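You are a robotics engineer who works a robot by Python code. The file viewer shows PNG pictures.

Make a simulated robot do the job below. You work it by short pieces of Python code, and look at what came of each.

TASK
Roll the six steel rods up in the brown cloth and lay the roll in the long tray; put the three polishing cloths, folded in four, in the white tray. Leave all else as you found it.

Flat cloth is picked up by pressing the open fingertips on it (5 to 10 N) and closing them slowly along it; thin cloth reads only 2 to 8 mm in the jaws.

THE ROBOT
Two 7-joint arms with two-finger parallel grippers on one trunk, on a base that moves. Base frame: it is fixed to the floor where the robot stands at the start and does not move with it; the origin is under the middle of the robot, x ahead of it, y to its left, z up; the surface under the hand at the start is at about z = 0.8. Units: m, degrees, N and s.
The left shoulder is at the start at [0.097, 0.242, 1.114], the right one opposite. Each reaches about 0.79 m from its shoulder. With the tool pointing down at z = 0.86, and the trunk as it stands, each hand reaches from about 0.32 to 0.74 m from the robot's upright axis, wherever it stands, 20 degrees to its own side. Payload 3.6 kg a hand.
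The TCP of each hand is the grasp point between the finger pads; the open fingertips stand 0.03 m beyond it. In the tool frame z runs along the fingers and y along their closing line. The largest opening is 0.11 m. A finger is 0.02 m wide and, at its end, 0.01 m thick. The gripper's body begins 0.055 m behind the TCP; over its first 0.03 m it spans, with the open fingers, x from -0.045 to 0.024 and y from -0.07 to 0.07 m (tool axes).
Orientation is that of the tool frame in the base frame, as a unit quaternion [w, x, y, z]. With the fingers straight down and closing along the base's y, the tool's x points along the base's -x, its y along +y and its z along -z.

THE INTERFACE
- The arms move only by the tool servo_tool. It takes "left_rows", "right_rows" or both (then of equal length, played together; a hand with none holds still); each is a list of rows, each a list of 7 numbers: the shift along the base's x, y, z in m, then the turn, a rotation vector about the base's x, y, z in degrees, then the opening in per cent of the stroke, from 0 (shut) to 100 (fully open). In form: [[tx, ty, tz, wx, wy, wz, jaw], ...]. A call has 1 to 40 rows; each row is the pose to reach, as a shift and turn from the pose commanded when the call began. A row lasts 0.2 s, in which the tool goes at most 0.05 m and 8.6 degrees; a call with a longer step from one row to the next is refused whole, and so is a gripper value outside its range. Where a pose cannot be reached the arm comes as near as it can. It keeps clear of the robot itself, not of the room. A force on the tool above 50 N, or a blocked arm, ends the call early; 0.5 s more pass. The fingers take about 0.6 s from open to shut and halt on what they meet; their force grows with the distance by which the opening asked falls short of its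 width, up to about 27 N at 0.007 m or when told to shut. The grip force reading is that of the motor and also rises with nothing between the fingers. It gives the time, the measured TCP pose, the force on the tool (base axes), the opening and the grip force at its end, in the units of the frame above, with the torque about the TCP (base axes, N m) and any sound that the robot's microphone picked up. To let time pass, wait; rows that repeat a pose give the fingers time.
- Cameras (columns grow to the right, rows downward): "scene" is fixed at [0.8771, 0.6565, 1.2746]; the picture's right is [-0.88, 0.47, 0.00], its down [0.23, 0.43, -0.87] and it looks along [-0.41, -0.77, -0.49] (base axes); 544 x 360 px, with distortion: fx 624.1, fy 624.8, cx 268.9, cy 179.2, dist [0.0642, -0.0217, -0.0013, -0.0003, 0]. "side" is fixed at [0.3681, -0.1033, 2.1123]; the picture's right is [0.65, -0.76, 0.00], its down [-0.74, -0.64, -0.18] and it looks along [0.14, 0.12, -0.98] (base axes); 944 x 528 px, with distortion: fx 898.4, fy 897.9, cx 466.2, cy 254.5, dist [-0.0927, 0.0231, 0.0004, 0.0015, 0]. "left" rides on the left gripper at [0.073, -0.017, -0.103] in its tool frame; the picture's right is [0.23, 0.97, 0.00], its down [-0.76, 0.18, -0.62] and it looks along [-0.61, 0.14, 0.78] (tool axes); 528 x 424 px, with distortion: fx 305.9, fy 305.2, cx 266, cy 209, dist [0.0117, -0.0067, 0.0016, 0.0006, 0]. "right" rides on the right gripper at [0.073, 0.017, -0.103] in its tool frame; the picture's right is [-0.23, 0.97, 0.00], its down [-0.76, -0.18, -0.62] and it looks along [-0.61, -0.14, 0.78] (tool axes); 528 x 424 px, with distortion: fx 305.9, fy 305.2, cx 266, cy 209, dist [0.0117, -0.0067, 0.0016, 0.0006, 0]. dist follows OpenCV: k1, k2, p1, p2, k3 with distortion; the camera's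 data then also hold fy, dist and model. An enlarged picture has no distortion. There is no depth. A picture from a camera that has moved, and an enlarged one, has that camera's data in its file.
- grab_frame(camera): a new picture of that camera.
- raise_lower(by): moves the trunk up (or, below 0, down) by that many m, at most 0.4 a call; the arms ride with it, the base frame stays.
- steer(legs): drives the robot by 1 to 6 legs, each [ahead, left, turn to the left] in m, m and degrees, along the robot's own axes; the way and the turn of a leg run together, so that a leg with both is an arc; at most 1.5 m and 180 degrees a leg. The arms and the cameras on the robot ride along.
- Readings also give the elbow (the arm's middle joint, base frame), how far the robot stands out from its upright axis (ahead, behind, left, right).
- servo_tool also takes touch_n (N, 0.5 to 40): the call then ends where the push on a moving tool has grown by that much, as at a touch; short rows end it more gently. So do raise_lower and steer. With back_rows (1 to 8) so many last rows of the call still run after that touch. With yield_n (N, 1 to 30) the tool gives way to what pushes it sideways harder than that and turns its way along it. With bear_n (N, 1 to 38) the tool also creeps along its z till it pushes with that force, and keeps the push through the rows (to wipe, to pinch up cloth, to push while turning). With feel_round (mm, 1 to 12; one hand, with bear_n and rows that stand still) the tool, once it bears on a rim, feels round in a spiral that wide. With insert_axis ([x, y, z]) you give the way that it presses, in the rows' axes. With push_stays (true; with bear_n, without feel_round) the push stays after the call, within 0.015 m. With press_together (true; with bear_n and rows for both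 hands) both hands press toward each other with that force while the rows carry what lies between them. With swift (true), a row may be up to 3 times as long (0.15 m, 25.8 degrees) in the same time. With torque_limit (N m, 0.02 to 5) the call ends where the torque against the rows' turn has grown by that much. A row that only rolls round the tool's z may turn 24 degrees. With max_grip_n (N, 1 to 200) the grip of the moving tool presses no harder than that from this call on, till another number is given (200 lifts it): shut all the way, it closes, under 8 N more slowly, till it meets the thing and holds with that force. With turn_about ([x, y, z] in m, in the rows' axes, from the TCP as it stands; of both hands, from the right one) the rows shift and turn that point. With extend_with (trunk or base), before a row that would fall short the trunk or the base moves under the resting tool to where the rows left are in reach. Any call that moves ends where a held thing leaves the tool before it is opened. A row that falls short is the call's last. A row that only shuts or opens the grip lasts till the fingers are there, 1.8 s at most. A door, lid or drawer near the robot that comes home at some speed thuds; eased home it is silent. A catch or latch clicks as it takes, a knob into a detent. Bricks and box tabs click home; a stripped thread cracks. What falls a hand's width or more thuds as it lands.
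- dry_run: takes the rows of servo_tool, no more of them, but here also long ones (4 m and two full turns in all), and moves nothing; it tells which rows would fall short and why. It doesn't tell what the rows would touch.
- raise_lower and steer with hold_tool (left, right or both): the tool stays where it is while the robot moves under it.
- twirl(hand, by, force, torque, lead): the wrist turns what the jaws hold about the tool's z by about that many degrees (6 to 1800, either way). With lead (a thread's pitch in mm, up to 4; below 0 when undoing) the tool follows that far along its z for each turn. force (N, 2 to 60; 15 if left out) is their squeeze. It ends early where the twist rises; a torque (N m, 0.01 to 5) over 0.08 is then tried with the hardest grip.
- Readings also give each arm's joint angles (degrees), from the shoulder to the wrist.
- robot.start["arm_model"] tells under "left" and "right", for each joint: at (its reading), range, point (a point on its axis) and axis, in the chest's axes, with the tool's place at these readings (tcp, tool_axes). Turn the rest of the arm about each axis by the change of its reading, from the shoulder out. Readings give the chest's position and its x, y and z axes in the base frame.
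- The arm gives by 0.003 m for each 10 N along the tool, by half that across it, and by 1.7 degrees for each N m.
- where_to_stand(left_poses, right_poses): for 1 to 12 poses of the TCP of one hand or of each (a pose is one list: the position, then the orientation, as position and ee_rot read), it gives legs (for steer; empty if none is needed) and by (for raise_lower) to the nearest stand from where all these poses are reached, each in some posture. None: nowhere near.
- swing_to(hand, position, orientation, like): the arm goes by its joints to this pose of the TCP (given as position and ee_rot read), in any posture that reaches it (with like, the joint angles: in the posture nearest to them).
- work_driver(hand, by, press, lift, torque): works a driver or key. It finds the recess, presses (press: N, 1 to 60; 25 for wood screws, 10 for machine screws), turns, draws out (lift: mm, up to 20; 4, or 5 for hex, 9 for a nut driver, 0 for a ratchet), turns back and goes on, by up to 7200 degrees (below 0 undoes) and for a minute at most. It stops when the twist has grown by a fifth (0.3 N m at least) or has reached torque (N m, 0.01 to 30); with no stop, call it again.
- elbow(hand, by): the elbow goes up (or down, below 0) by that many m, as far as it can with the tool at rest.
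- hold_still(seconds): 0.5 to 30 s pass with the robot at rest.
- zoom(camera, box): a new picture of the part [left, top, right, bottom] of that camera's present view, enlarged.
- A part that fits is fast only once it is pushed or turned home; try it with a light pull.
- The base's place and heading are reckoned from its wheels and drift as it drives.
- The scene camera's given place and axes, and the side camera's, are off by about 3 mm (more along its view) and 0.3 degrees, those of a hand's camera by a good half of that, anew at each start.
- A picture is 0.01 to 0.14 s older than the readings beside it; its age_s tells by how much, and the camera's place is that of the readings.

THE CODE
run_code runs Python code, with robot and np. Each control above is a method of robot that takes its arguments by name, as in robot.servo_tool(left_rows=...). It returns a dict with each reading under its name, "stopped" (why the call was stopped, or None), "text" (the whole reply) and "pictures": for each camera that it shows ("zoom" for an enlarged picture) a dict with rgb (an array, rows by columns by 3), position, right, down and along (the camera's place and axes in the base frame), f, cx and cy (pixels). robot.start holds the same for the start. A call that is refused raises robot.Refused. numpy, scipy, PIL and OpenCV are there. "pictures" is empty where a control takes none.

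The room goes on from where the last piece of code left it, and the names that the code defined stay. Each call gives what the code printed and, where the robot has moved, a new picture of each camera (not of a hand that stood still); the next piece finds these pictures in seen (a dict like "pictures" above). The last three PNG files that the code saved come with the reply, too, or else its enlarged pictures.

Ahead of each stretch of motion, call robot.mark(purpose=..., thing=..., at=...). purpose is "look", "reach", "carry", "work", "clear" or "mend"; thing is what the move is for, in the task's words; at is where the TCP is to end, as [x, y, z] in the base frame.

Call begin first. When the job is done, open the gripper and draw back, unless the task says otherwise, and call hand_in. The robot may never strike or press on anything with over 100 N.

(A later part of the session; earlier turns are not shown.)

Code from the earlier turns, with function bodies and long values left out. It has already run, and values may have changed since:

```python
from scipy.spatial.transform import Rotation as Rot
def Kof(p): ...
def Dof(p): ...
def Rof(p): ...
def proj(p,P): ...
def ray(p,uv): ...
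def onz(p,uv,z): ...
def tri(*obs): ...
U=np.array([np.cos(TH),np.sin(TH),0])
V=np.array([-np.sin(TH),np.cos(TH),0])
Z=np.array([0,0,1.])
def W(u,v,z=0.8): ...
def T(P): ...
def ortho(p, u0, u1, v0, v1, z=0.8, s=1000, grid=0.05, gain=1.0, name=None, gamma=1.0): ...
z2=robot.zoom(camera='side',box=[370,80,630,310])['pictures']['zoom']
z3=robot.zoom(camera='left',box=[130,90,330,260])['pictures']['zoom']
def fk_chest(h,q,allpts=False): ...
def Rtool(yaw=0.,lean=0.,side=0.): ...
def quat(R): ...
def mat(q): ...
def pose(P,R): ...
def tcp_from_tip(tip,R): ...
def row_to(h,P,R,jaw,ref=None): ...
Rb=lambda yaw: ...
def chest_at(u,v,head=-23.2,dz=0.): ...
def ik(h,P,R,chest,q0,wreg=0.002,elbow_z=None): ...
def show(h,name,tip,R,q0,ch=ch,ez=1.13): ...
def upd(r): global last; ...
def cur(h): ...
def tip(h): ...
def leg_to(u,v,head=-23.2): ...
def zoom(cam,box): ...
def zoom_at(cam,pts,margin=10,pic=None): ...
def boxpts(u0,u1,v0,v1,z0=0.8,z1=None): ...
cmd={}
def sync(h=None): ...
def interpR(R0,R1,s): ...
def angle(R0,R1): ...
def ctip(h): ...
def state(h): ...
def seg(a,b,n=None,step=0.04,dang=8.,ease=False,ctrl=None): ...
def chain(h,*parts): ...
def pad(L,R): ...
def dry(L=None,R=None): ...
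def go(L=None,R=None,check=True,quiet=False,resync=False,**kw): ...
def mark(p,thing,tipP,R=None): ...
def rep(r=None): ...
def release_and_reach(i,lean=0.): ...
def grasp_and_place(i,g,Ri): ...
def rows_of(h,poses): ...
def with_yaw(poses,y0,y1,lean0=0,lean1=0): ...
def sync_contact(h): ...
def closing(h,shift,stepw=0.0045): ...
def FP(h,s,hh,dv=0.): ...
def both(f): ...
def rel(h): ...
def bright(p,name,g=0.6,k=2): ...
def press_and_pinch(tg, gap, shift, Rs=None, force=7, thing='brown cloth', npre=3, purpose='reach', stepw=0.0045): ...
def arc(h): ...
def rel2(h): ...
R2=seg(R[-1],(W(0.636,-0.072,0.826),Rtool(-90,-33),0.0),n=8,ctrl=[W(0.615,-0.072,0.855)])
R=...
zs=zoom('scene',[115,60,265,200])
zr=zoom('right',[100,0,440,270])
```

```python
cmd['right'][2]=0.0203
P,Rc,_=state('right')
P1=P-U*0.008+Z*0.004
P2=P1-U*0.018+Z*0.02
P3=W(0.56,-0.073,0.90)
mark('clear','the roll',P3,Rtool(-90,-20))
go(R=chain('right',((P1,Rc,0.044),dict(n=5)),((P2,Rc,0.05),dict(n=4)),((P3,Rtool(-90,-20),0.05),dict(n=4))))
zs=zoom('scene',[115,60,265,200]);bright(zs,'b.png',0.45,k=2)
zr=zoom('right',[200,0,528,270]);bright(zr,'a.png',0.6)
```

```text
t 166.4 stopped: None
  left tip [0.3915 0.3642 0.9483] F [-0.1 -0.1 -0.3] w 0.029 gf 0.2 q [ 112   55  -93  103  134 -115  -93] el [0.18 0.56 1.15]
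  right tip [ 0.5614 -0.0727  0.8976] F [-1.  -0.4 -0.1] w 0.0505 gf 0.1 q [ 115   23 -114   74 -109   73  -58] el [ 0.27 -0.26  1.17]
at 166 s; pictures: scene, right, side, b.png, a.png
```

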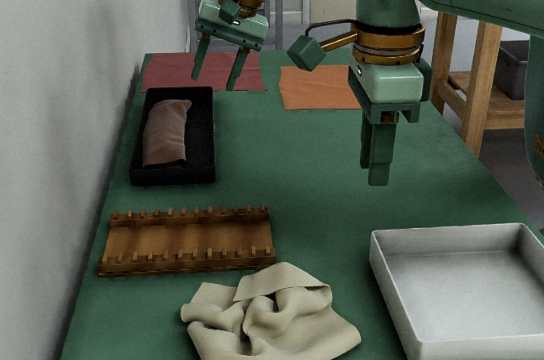

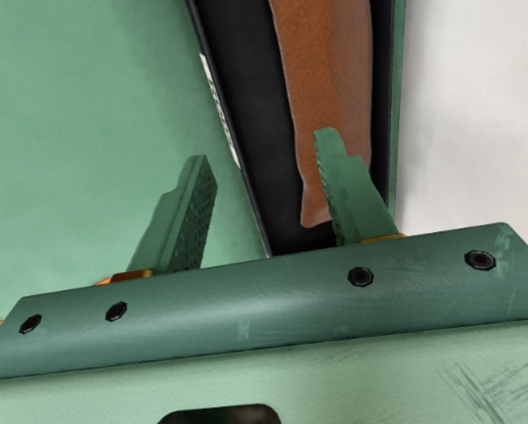

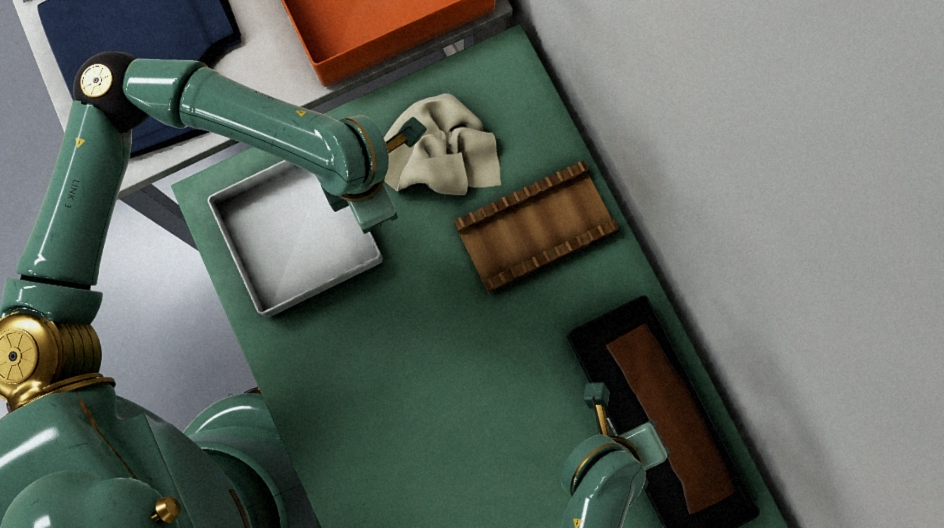

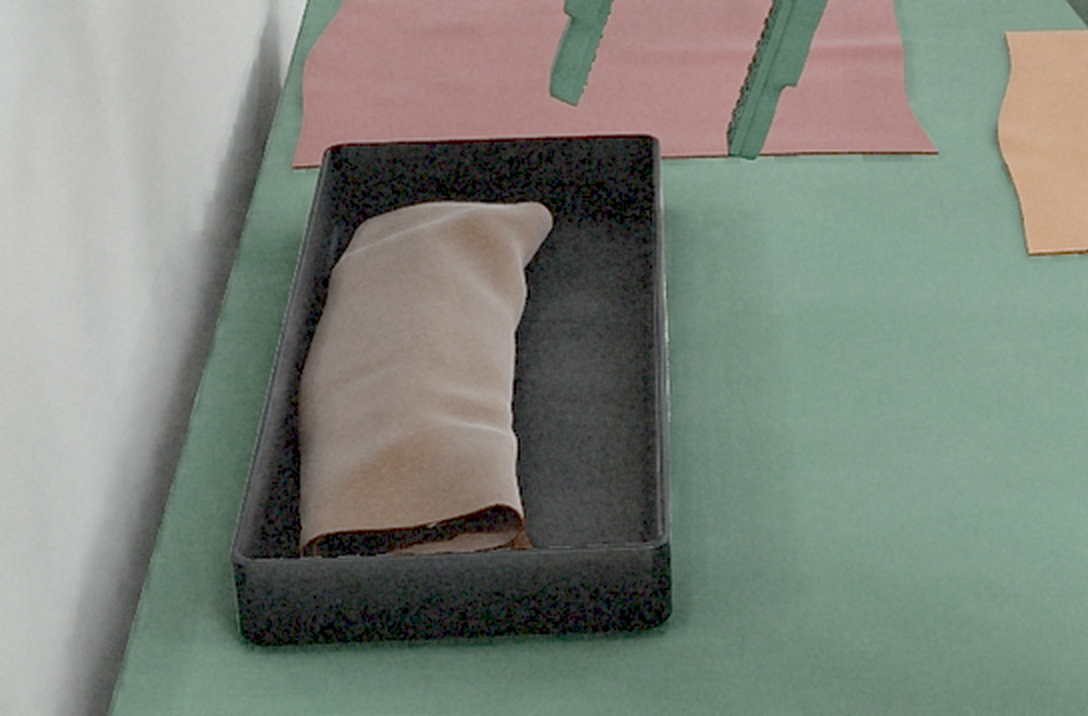

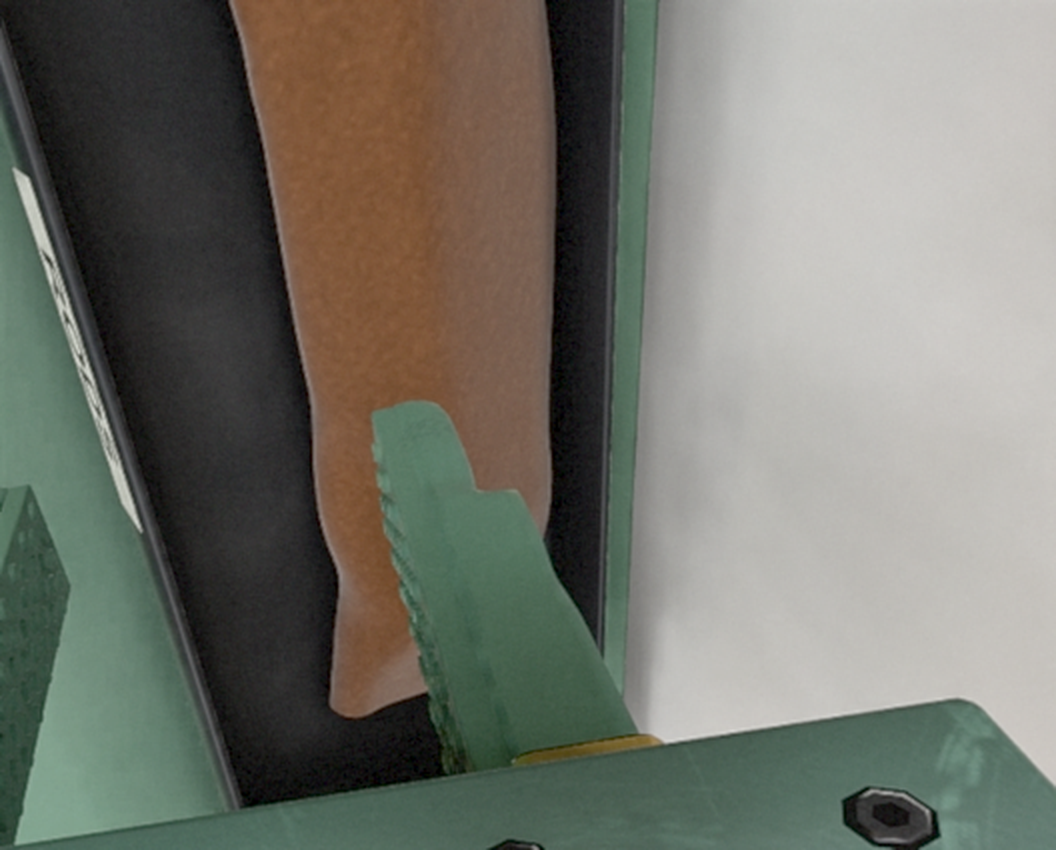

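```python
zs=zoom('scene',[135,145,205,185]);bright(zs,'a.png',0.45,k=2)
zs=zoom_at('side',boxpts(0.55,0.70,-0.25,0.11),5)
ortho(zs,0.54,0.72,-0.26,0.12,z=0.812,s=3400,grid=0.02,name='b.png',gamma=0.5)
zs=zoom('scene',[170,250,370,360]);bright(zs,'c.png',0.9,k=2)
```

```text
at 166 s; pictures: a.png, b.png, c.png
```

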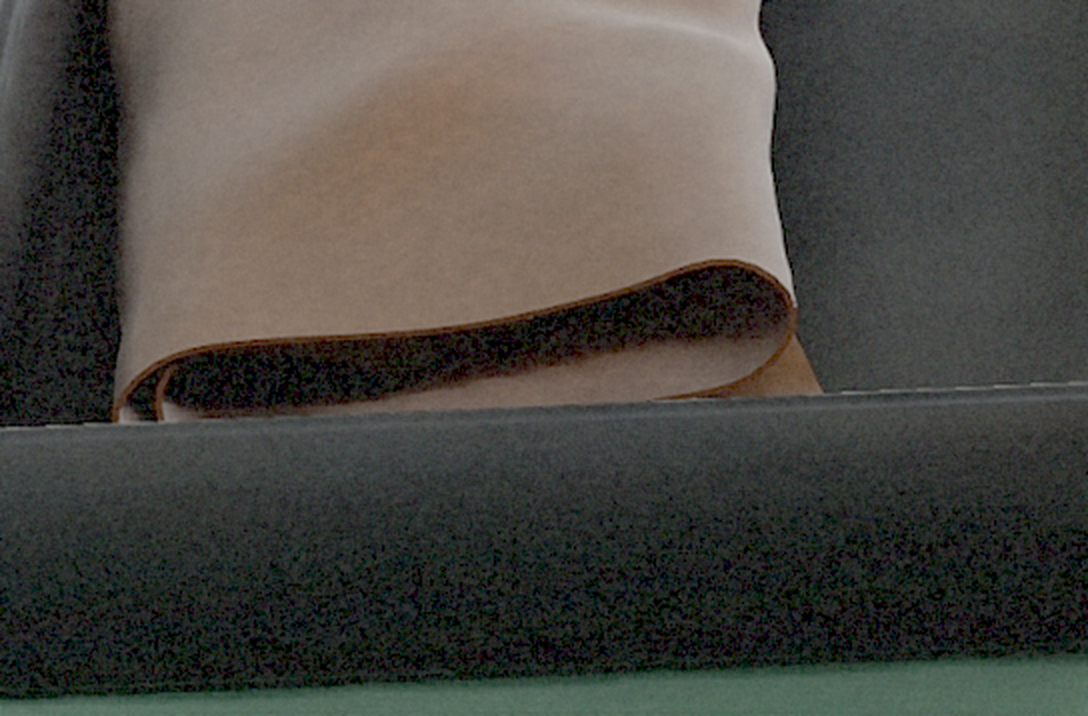

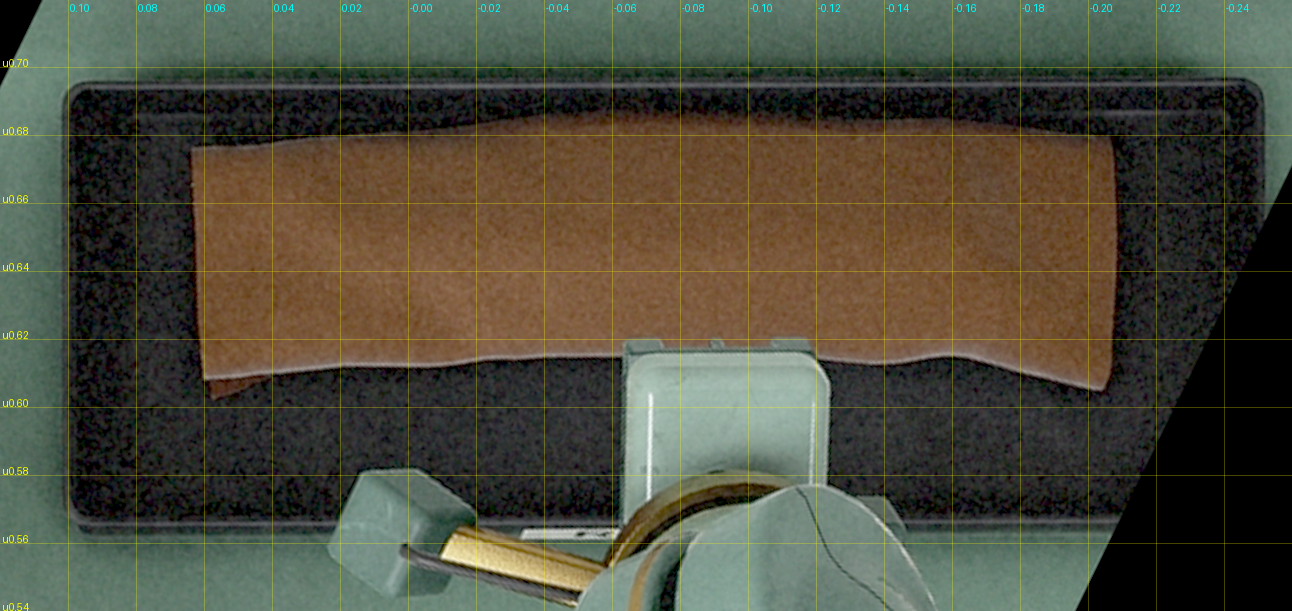

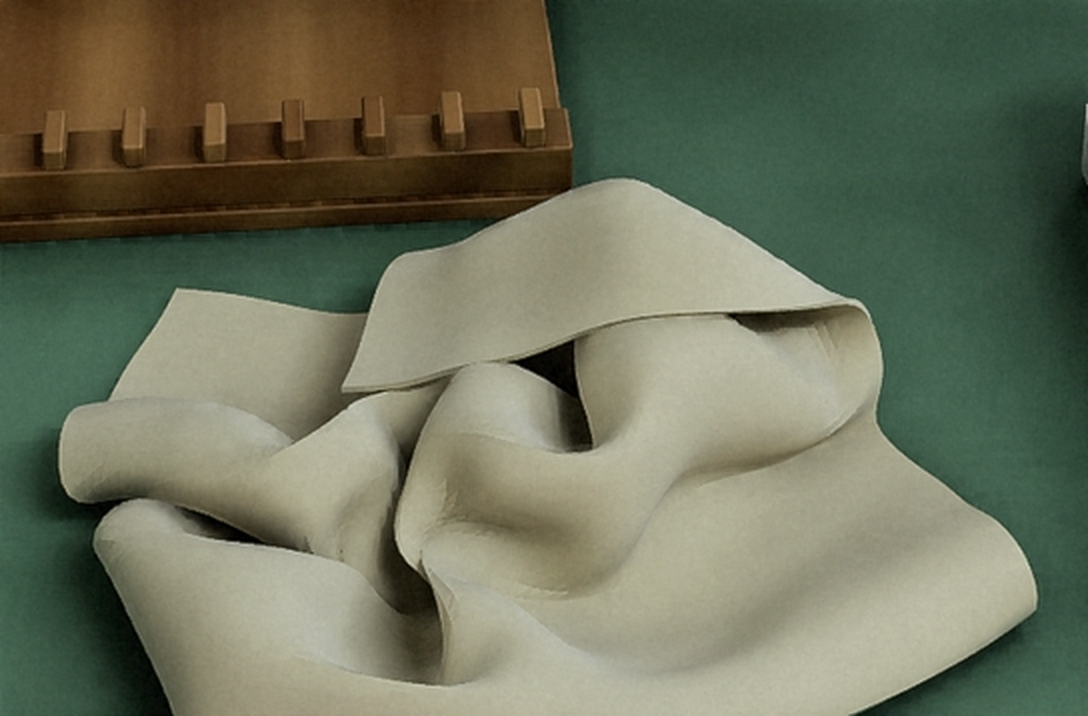

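```python
zc=zs
def t3(name,*obs):
    X,e=tri(*obs);print(name,T(X),np.round(e,4));return X
Pc=t3('P',(zc,(342/2,390/2)),(z2,(385,166)),(z3,(208,276)))
Qc=t3('Q',(zc,(177/2,290/2)),(z2,(471,241)),(z3,(57,229)))
t3('P scene+left',(zc,(342/2,390/2)),(z3,(208,276)))
t3('P side+left',(z2,(385,166)),(z3,(208,276)))
t3('fold near',(zc,(868/2,305/2)),(z3,(326,62)))
t3('fold near2',(zc,(1037/2,605/2)),(z3,(473,108)))
t3('hump',(zc,(400/2,258/2)),(z2,(397,245)))
ortho(z2,0.40,0.62,0.32,0.54,z=0.82,s=4000,grid=0.02,name='a.png')
ortho(z3,0.40,0.62,0.32,0.54,z=0.82,s=4000,grid=0.02,name='b.png')
zs=zoom('side',[400,110,510,205]);bright(zs,'c.png',0.9,1)
```

```text
P [0.5444 0.4126 0.8257] [0.0019 0.0045 0.004 ]
Q [0.5785 0.3471 0.8019] [0.0012 0.0039 0.004 ]
P scene+left [0.5429 0.4161 0.8286] [0.0004 0.0004]
P side+left [0.5467 0.4133 0.8228] [0.004 0.004]
fold near [0.4312 0.4007 0.8289] [0.0024 0.0024]
fold near2 [0.413  0.4671 0.8095] [0.002 0.002]
hump [0.5296 0.359  0.8163] [0.0011 0.0011]
at 166 s; pictures: a.png, b.png, c.png
```

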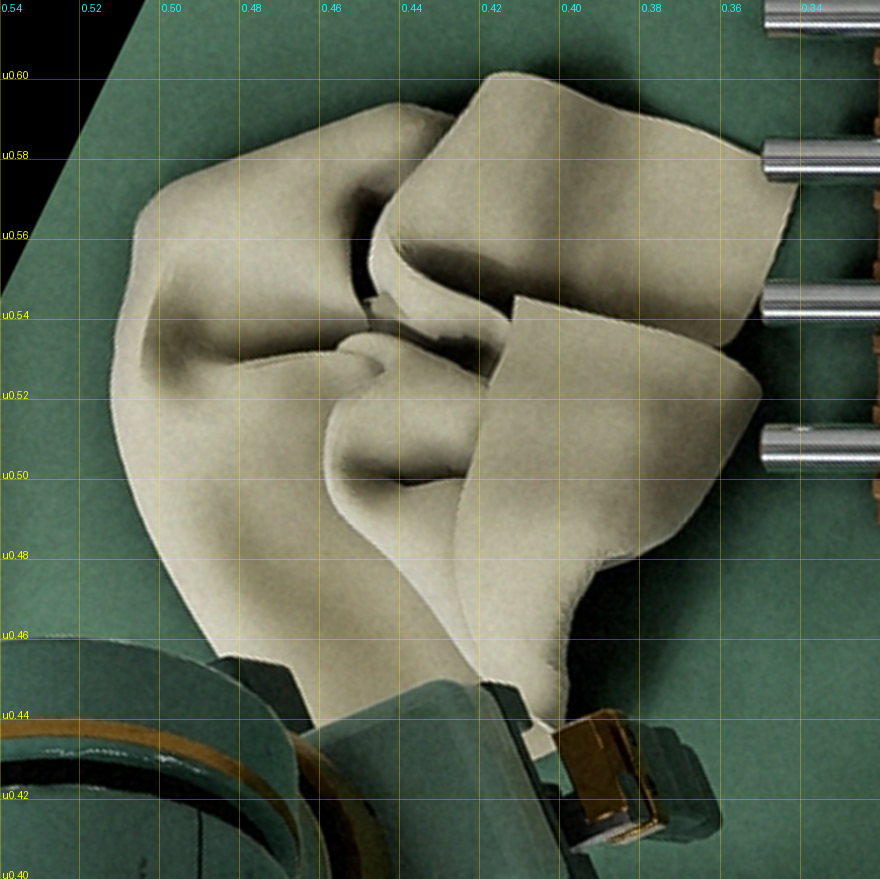

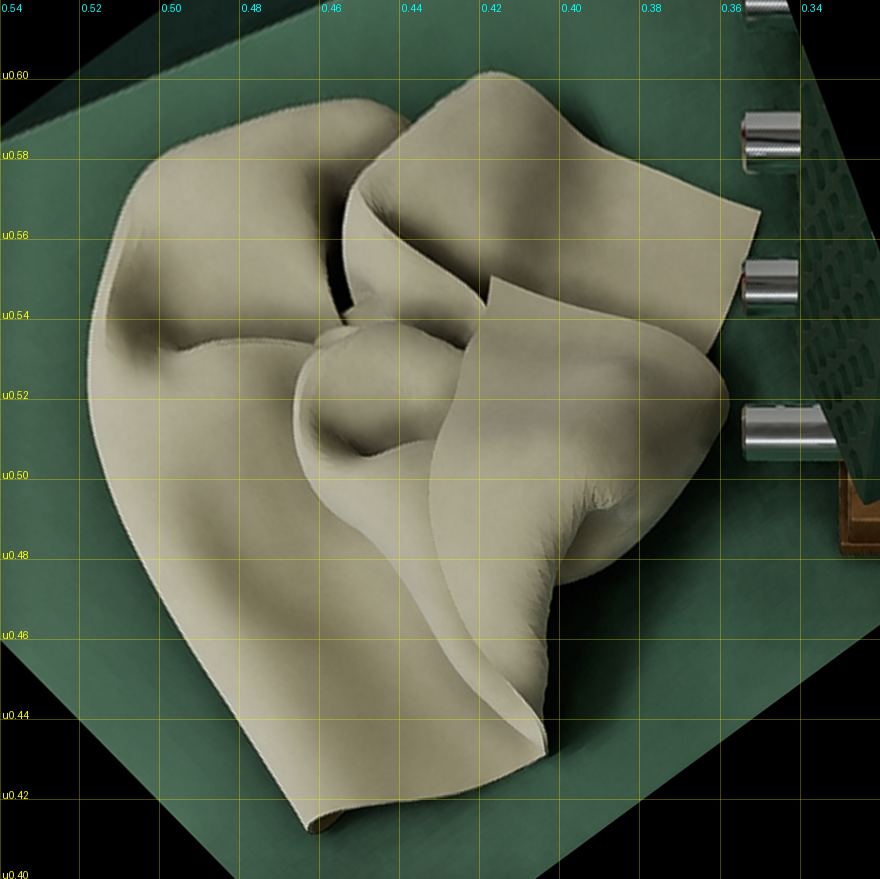

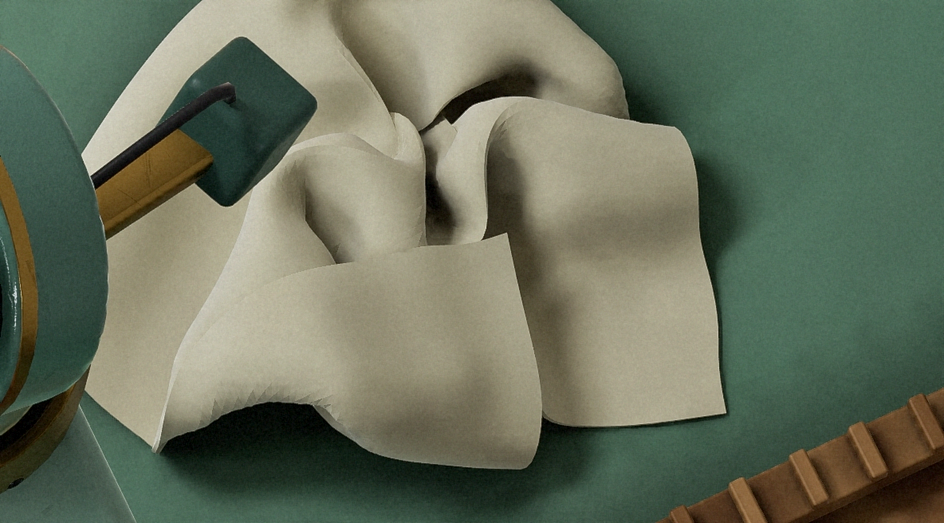

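```python
def own(R,ax,deg): return R@Rot.from_rotvec(np.eye(3)[ax]*np.radians(deg)).as_matrix()
RQ=own(Rtool(162),1,10)
print(T(RQ[:,2]),T(RQ[:,1]),T(RQ[:,0]))
e1=U*np.sin(np.radians(18))+V*np.cos(np.radians(18));e2=-U*np.cos(np.radians(18))+V*np.sin(np.radians(18))
q=W(0.5785,0.347,0.80)+e1*0.0215+e2*0.008
print(T(q))
sync('left');cmd['left'][1]=Rtool(180)
L=chain('left',((q-RQ[:,2]*0.05,RQ,0.028),dict(ease=True,step=0.035,ctrl=[q-RQ[:,2]*0.13])))
Rw=Rtool(-90,0,-65)
R=chain('right',((W(0.36,-0.07,0.95),Rw,0.06),dict(ease=True,step=0.035,ctrl=[W(0.46,-0.08,0.95)])))
print(dry(L,R))
```

```text
[ 0.1651 -0.0537 -0.9848] [-0.309  -0.9511  0.    ] [ 0.9366 -0.3043  0.1736]
[0.5775 0.3699 0.8   ]
every row is in reach
at 166 s; pictures: scene, side
```

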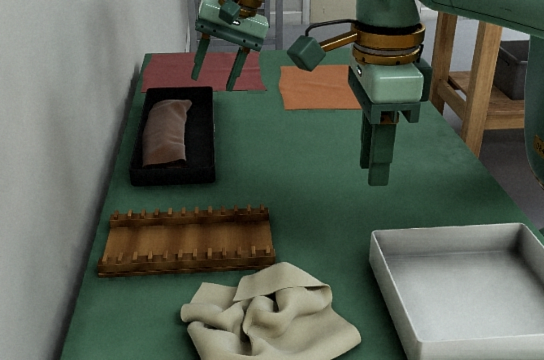

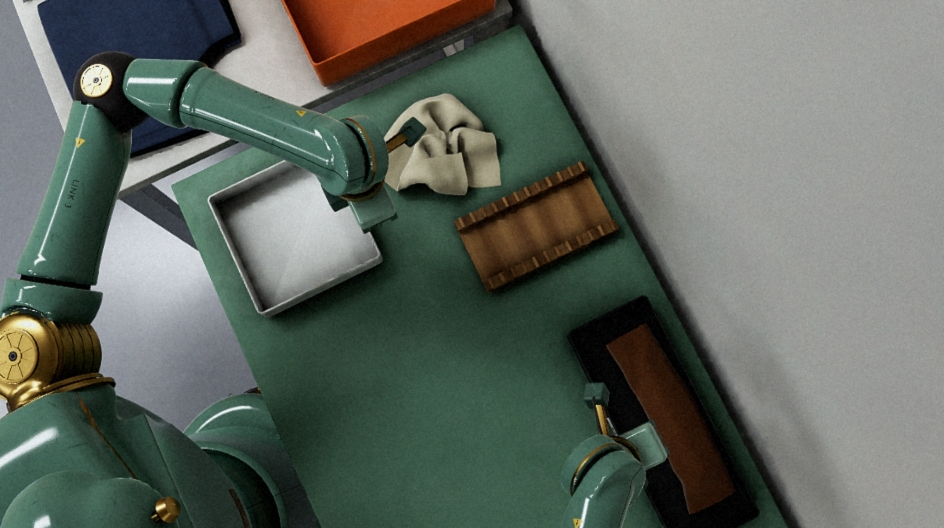

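```python
mark('reach','cream polishing cloth',q,RQ)
go(L,R)
zl=zoom('left',[140,30,400,260])
ortho(zl,0.50,0.62,0.30,0.44,z=0.7995,s=5000,grid=0.01,name='a.png',gamma=0.9)
zs=zoom('scene',[160,230,300,330]);bright(zs,'c.png',0.9,k=2)
```

```text
t 169.9 stopped: None
  left tip [0.5692 0.3718 0.8494] F [ 0.  -0.1 -0.2] w 0.029 gf 0.0 q [  93   32  -81   55  109  -94 -148] el [0.25 0.46 1.08]
  right tip [ 0.3607 -0.0703  0.947 ] F [ 0.3 -0.7 -1.1] w 0.0595 gf 0.0 q [ 86  66 -83 107 -52  59 -93] el [ 0.13 -0.44  1.08]
at 170 s; pictures: scene, right, left, side, a.png, c.png
```

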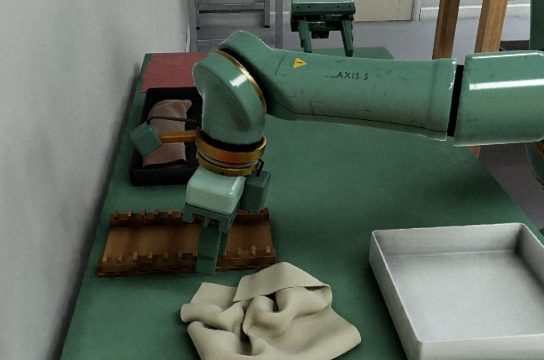

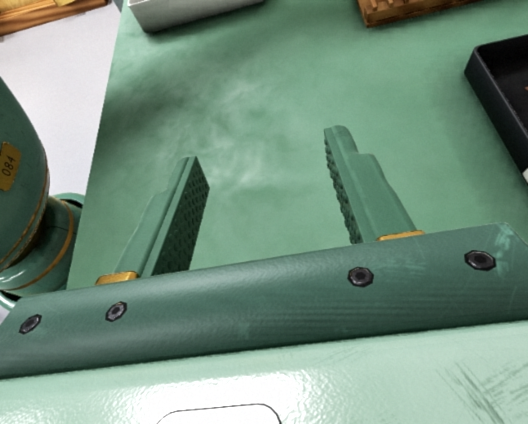

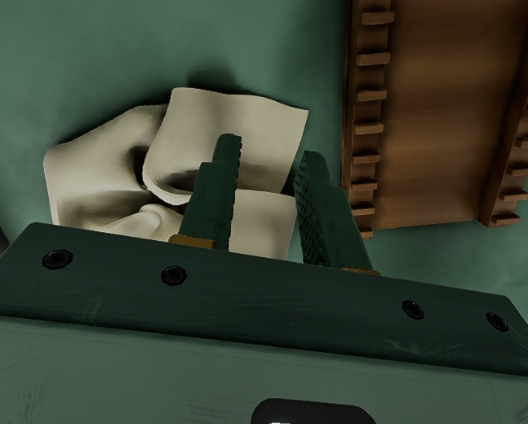

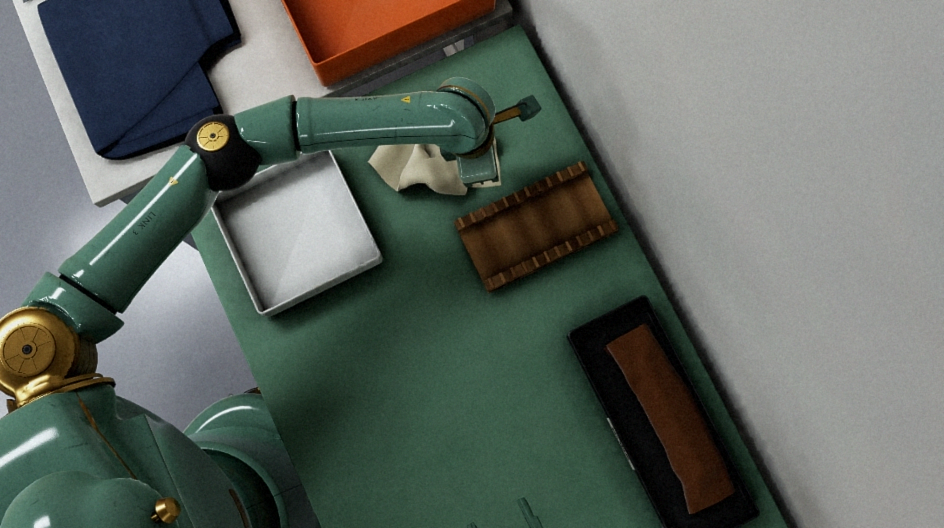

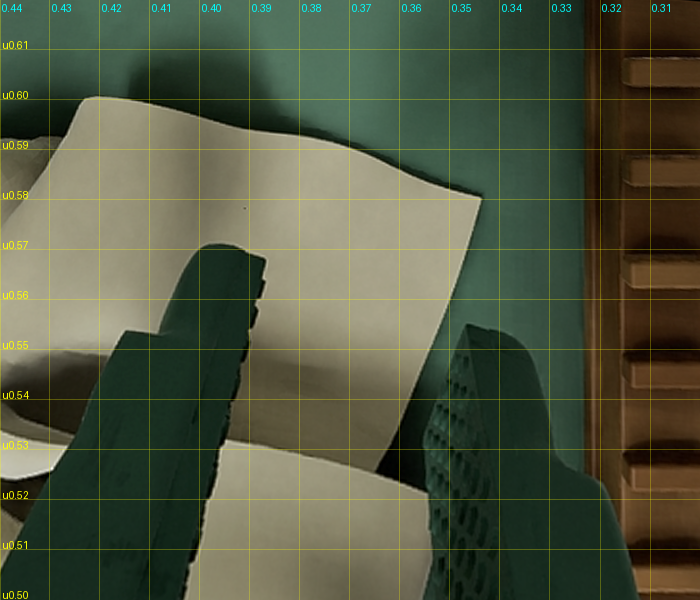

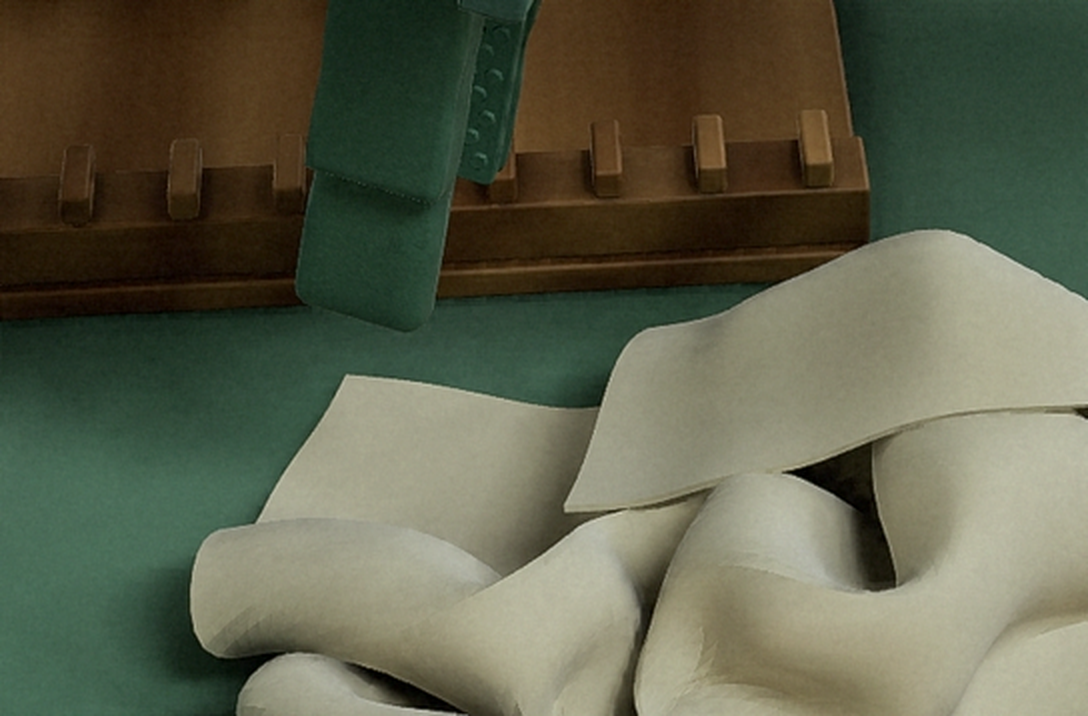

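```python
def closing(h,shift,stepw=0.0055):
    P,R,j=state(h);n=max(1,int(round((j-0.009)/stepw)));out=[]
    for i in range(1,n+1):
        w=j+(0.009-j)*i/n;out.append((P+np.array(shift)*(j-w)/(j-0.003),R,w))
    out.append((P+np.array(shift),R,0.0))
    return out
q=W(0.580,0.345,0.801)+e1*0.0225+e2*0.007
press_and_pinch({'left':q},0.030,{'left':np.zeros(3)},thing='cream polishing cloth',stepw=0.0055)
zl=zoom('left',[190,70,370,250])
zs=zoom('scene',[160,230,300,330])
```

```text
t 172.2 stopped: None
  left tip [0.5816 0.3677 0.7998] F [-0.7  1.   7.7] w 0.029 gf 0.0 q [  89   26  -80   44  104  -88 -155] el [0.26 0.44 1.05]
  right tip [ 0.3606 -0.0702  0.9474] F [ 0.2 -0.3 -1.2] w 0.0595 gf 0.1 q [ 86  66 -83 107 -52  59 -93] el [ 0.13 -0.44  1.08]
t 179.1 stopped: None
  left tip [0.5821 0.3673 0.7998] F [0.1 0.2 6.4] w 0.0025 gf 14.1 q [  88   26  -79   44  104  -88 -155] el [0.26 0.44 1.05]
  right tip [ 0.3604 -0.0703  0.9477] F [ 0.1 -0.5 -1.1] w 0.0595 gf 0.0 q [ 86  66 -83 107 -52  59 -93] el [ 0.13 -0.44  1.08]
at 179 s; pictures: scene, left, side, 313_zoom.png, 314_zoom.png
```

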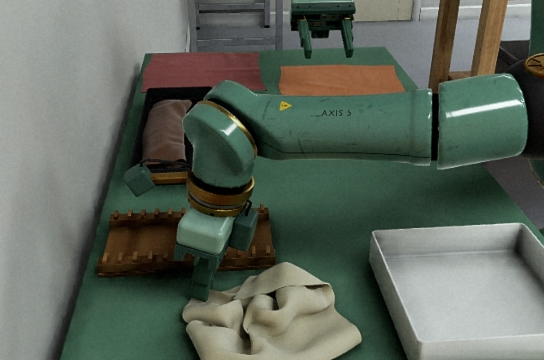

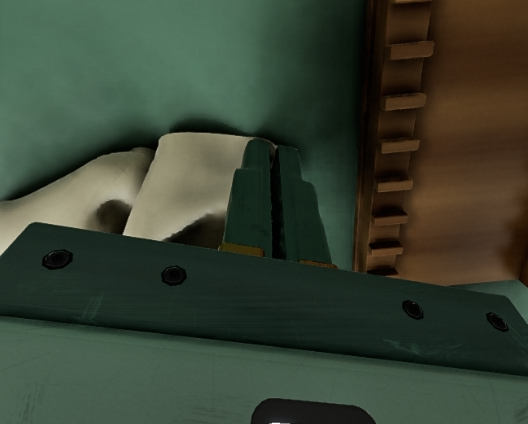

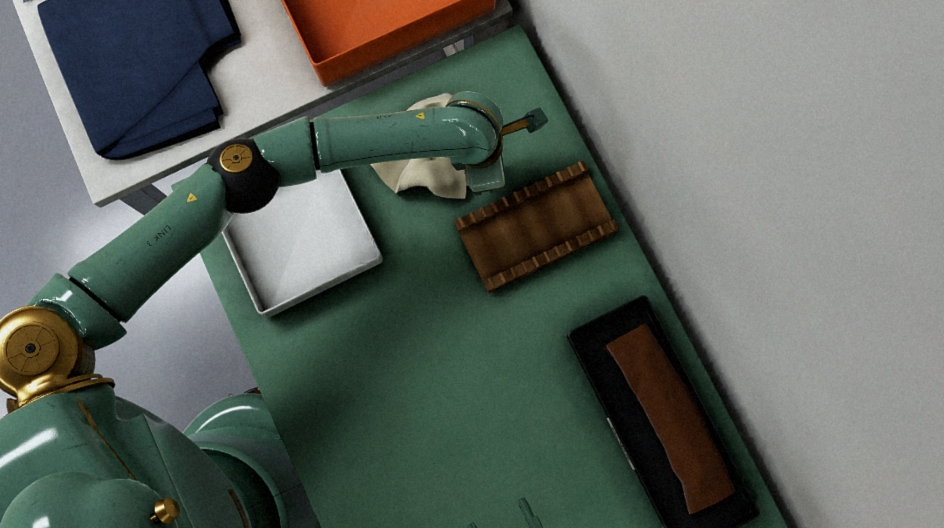

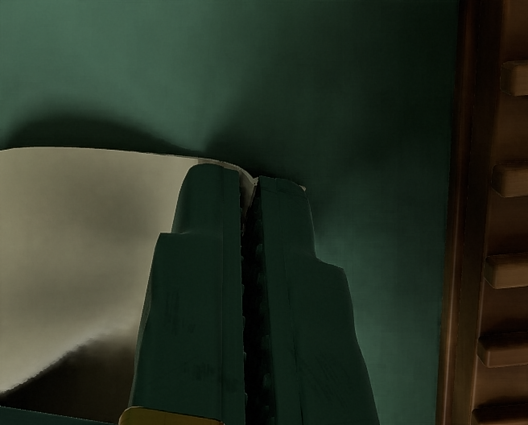

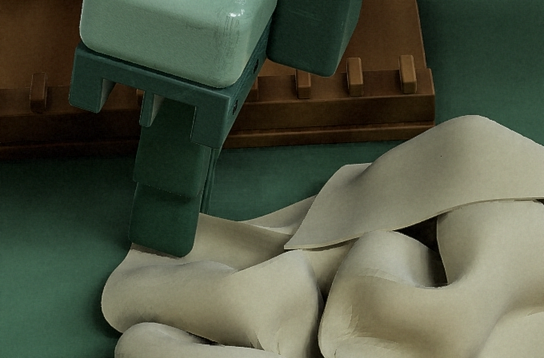

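```python
Rh=Rtool(180,-40)
L=chain('left',((W(0.39,0.14,1.20),Rh,0.0),dict(n=24,ease=True,ctrl=[W(0.56,0.40,0.98),W(0.52,0.44,1.27),W(0.44,0.30,1.21)])))
for P,_,_ in L[::3]: print(np.round(T(P),3))
print(dry(L))
mark('carry','cream polishing cloth',L[-1][0],Rh)
go(L,max_grip_n=22)
```

```text
[0.581 0.369 0.809]
[0.573 0.378 0.865]
[0.561 0.389 0.947]
[0.541 0.393 1.045]
[0.508 0.374 1.143]
[0.461 0.309 1.202]
[0.422 0.228 1.208]
[0.398 0.166 1.202]
every row is in reach
t 184.3 stopped: None
  left tip [0.3894 0.1406 1.1979] F [-0.1  0.2 -0.6] w 0.0024 gf 27.4 q [ 142   24  -86  105  129 -114  -61] el [0.2  0.42 1.31]
  right tip [ 0.3608 -0.0702  0.9475] F [ 0.3 -0.6 -1.2] w 0.0595 gf 0.0 q [ 86  66 -83 107 -52  59 -93] el [ 0.13 -0.44  1.08]
at 184 s; pictures: scene, left, side
```

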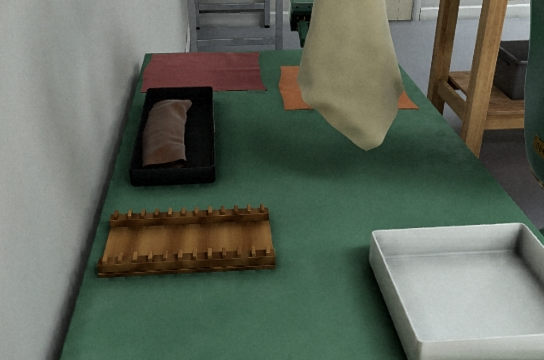

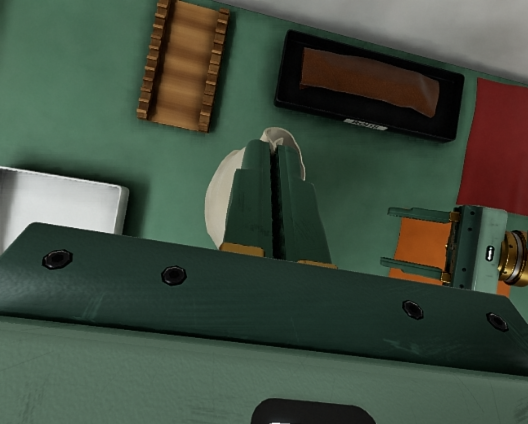

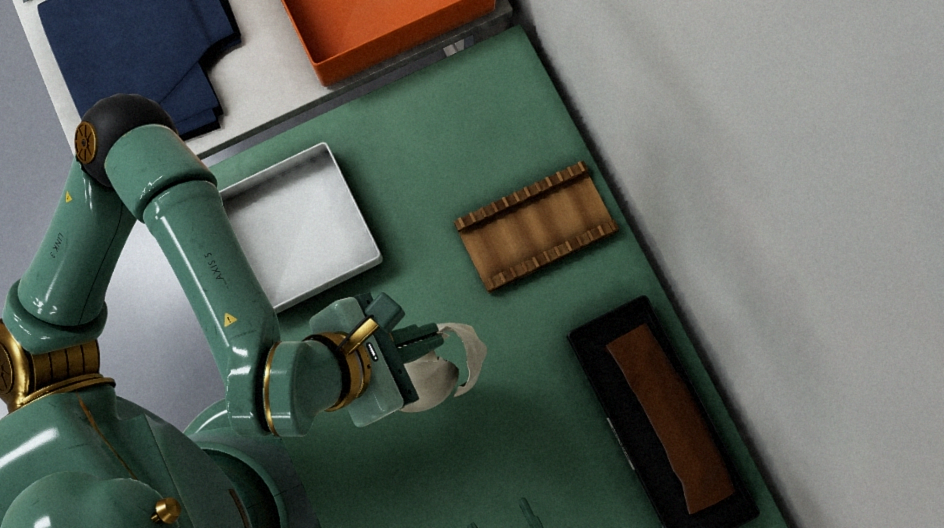

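```python
za=zoom('side',[385,305,505,425]);bright(za,'a.png',0.7,1)
zb=zoom('scene',[270,0,430,165]);bright(zb,'b.png',0.7,2)
zl=zoom('left',[190,110,330,260]);bright(zl,'c.png',0.8,2)
```

```text
at 189 s; pictures: a.png, b.png, c.png
```

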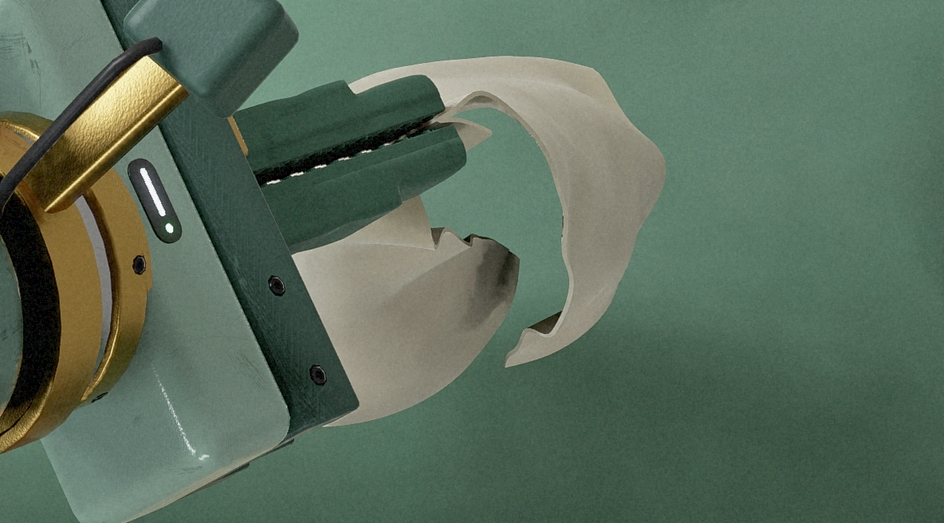

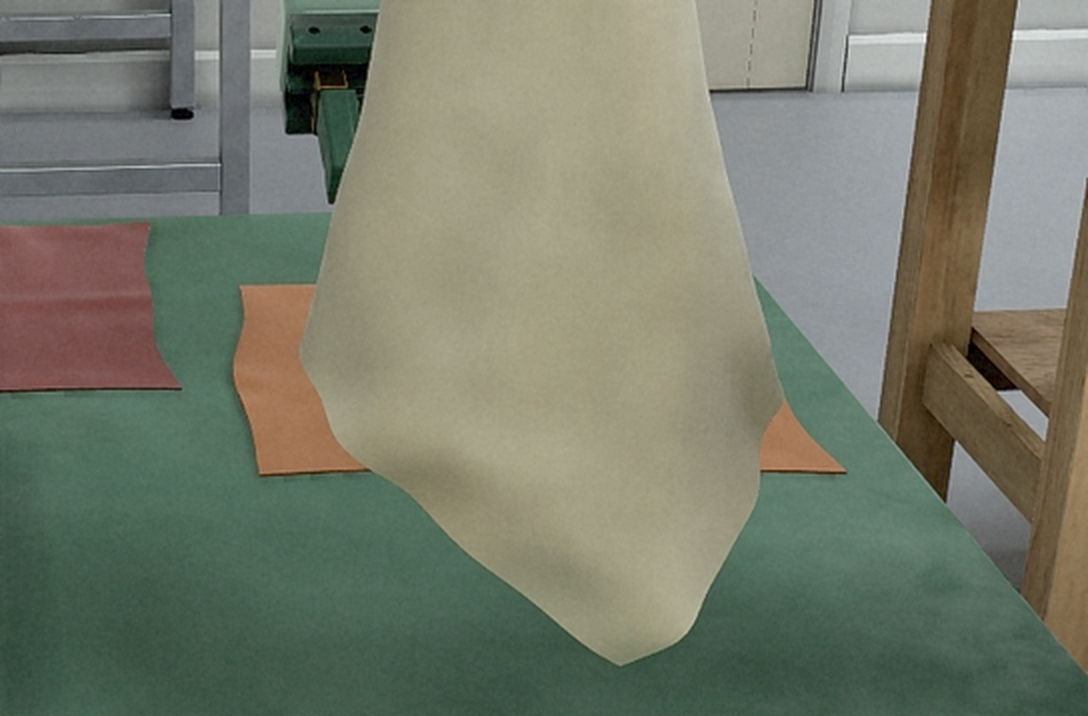

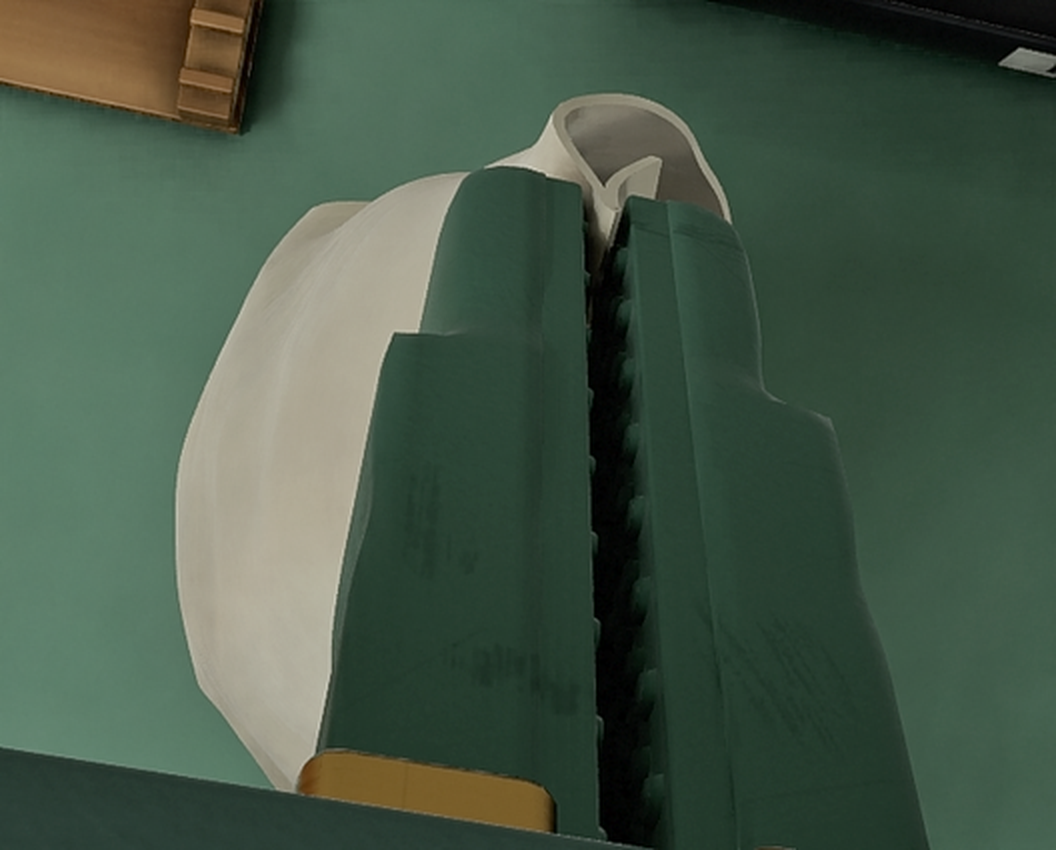

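```python
for z in (0.93,0.95,0.97): print(z,T(onz(za,(507,366),z)),T(onz(za,(570,338),z)),T(onz(za,(520,257),z)),T(onz(za,(440,385),z)))
print('D',T(tri((zb,(621/2,665/2)),(zl,(200/2,688/2)))[0]))
Rz=lambda d:Rot.from_rotvec(Z*np.radians(d)).as_matrix()
H0=tip('left');A1=onz(za,(507,366),0.955)
H1=W(0.43,0.14,1.20);Rh1=Rz(45)@Rtool(180,-38)
A1n=H1+Rz(45)@(A1-H0);print(T(A1n))
Rg=Rz(-45)@Rtool(-90,0,-72)
pre=A1n-Rg[:,2]*0.085
L=chain('left',((H1,Rh1,0.0),dict(n=12,ease=True)))
R=chain('right',((pre,Rg,0.026),dict(n=12,ease=True)))
print(T(pre),dry(L,R))
```

```text
0.93 [0.3819 0.0953 0.93  ] [0.4025 0.0946 0.93  ] [0.3996 0.123  0.93  ] [0.3613 0.0991 0.93  ]
0.95 [0.3818 0.0946 0.95  ] [0.4021 0.0938 0.95  ] [0.3992 0.1217 0.95  ] [0.3616 0.0982 0.95  ]
0.97 [0.3818 0.0938 0.97  ] [0.4017 0.093  0.97  ] [0.3989 0.1205 0.97  ] [0.3619 0.0974 0.97  ]
D [0.335  0.1783 0.8805]
[0.4573 0.1019 0.9571]
[0.4002 0.0448 0.9833] right hand would fall short: row 12 (row 12: joint 5 at its end (1 is at the shoulder); short by 0.004 m and 1.0 degrees; another posture of the arm reaches the last pose; with extend_with the robot looks for a place from which the rows are in reach)
at 189 s; pictures: scene, side
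```

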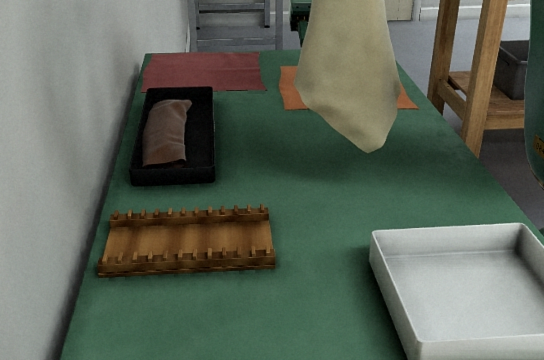

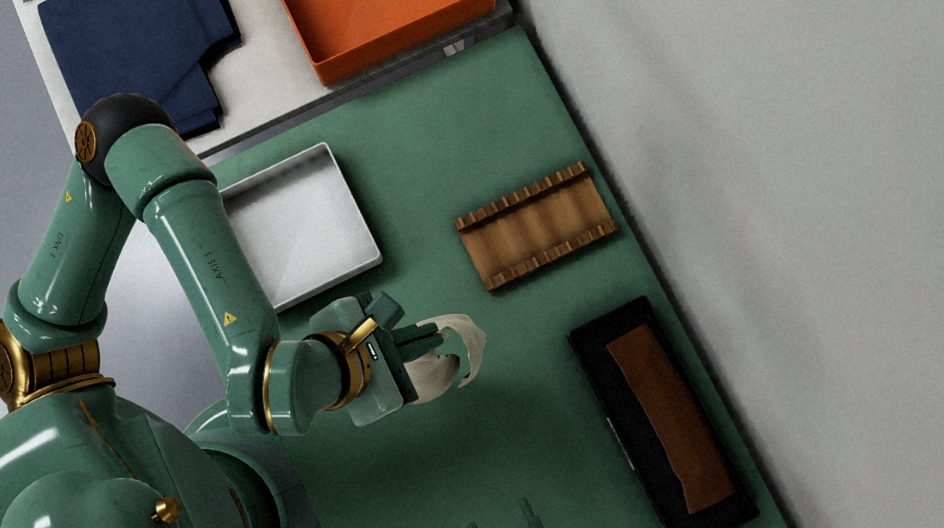

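```python
for az,dn in ((45,30),(55,20),(55,30),(60,15),(65,25)):
    Rg=Rz(az-90)@Rtool(-90,0,-(90-dn))
    H1=W(0.42,0.14,1.20);Rh1=Rz(50)@Rtool(180,-38);A1n=H1+Rz(50)@(A1-H0)
    pre=A1n-Rg[:,2]*0.085
    R=chain('right',((pre,Rg,0.026),dict(n=10,ease=True)),((A1n+Rg[:,2]*0.02,Rg,0.026),dict(n=4)),((W(0.36,-0.04,1.09),Rtool(-90,-15),0.0),dict(n=12)))
    L=chain('left',((H1,Rh1,0.0),dict(n=10,ease=True)),((None,None,None),dict(n=4)),((W(0.36,0.20,1.09),Rtool(0,-15),0.0),dict(n=12)))
    print(az,dn,dry(L,R)[:300])
```

```text
45 30 every row is in reach
55 20 every row is in reach
55 30 every row is in reach
60 15 every row is in reach
65 25 every row is in reach
at 189 s; pictures: scene, side
```

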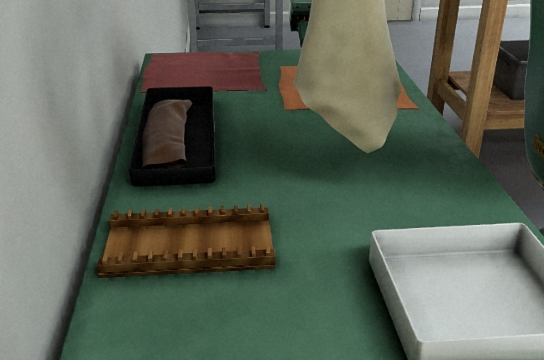

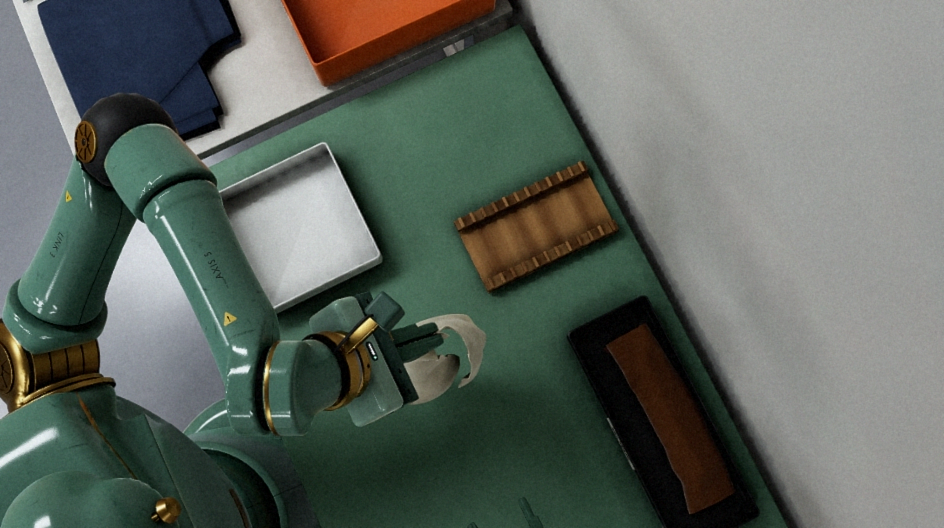

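```python
Rg=Rz(55-90)@Rtool(-90,0,-68)
H1=W(0.42,0.14,1.20);Rh1=Rz(55)@Rtool(180,-38);A1n=H1+Rz(55)@(A1-H0)
pre=A1n-Rg[:,2]*0.085
L=chain('left',((H1,Rh1,0.0),dict(n=16,ease=True)))
R=chain('right',((pre,Rg,0.026),dict(n=16,ease=True)))
mark('reach','cream polishing cloth',A1n,Rg)
go(L,R)
```

```text
t 193.6 stopped: None
  left tip [0.4192 0.1401 1.1984] F [ 0.2 -0.5 -0.4] w 0.0022 gf 26.6 q [ 154   -5 -116   68  160 -132  -22] el [0.18 0.27 1.35]
  right tip [0.409  0.0425 0.987 ] F [-1.9 -0.9 -0.5] w 0.0253 gf 0.0 q [  85   53  -80  128 -144   36   28] el [ 0.18 -0.39  1.06]
at 194 s; pictures: scene, right, left, side
```

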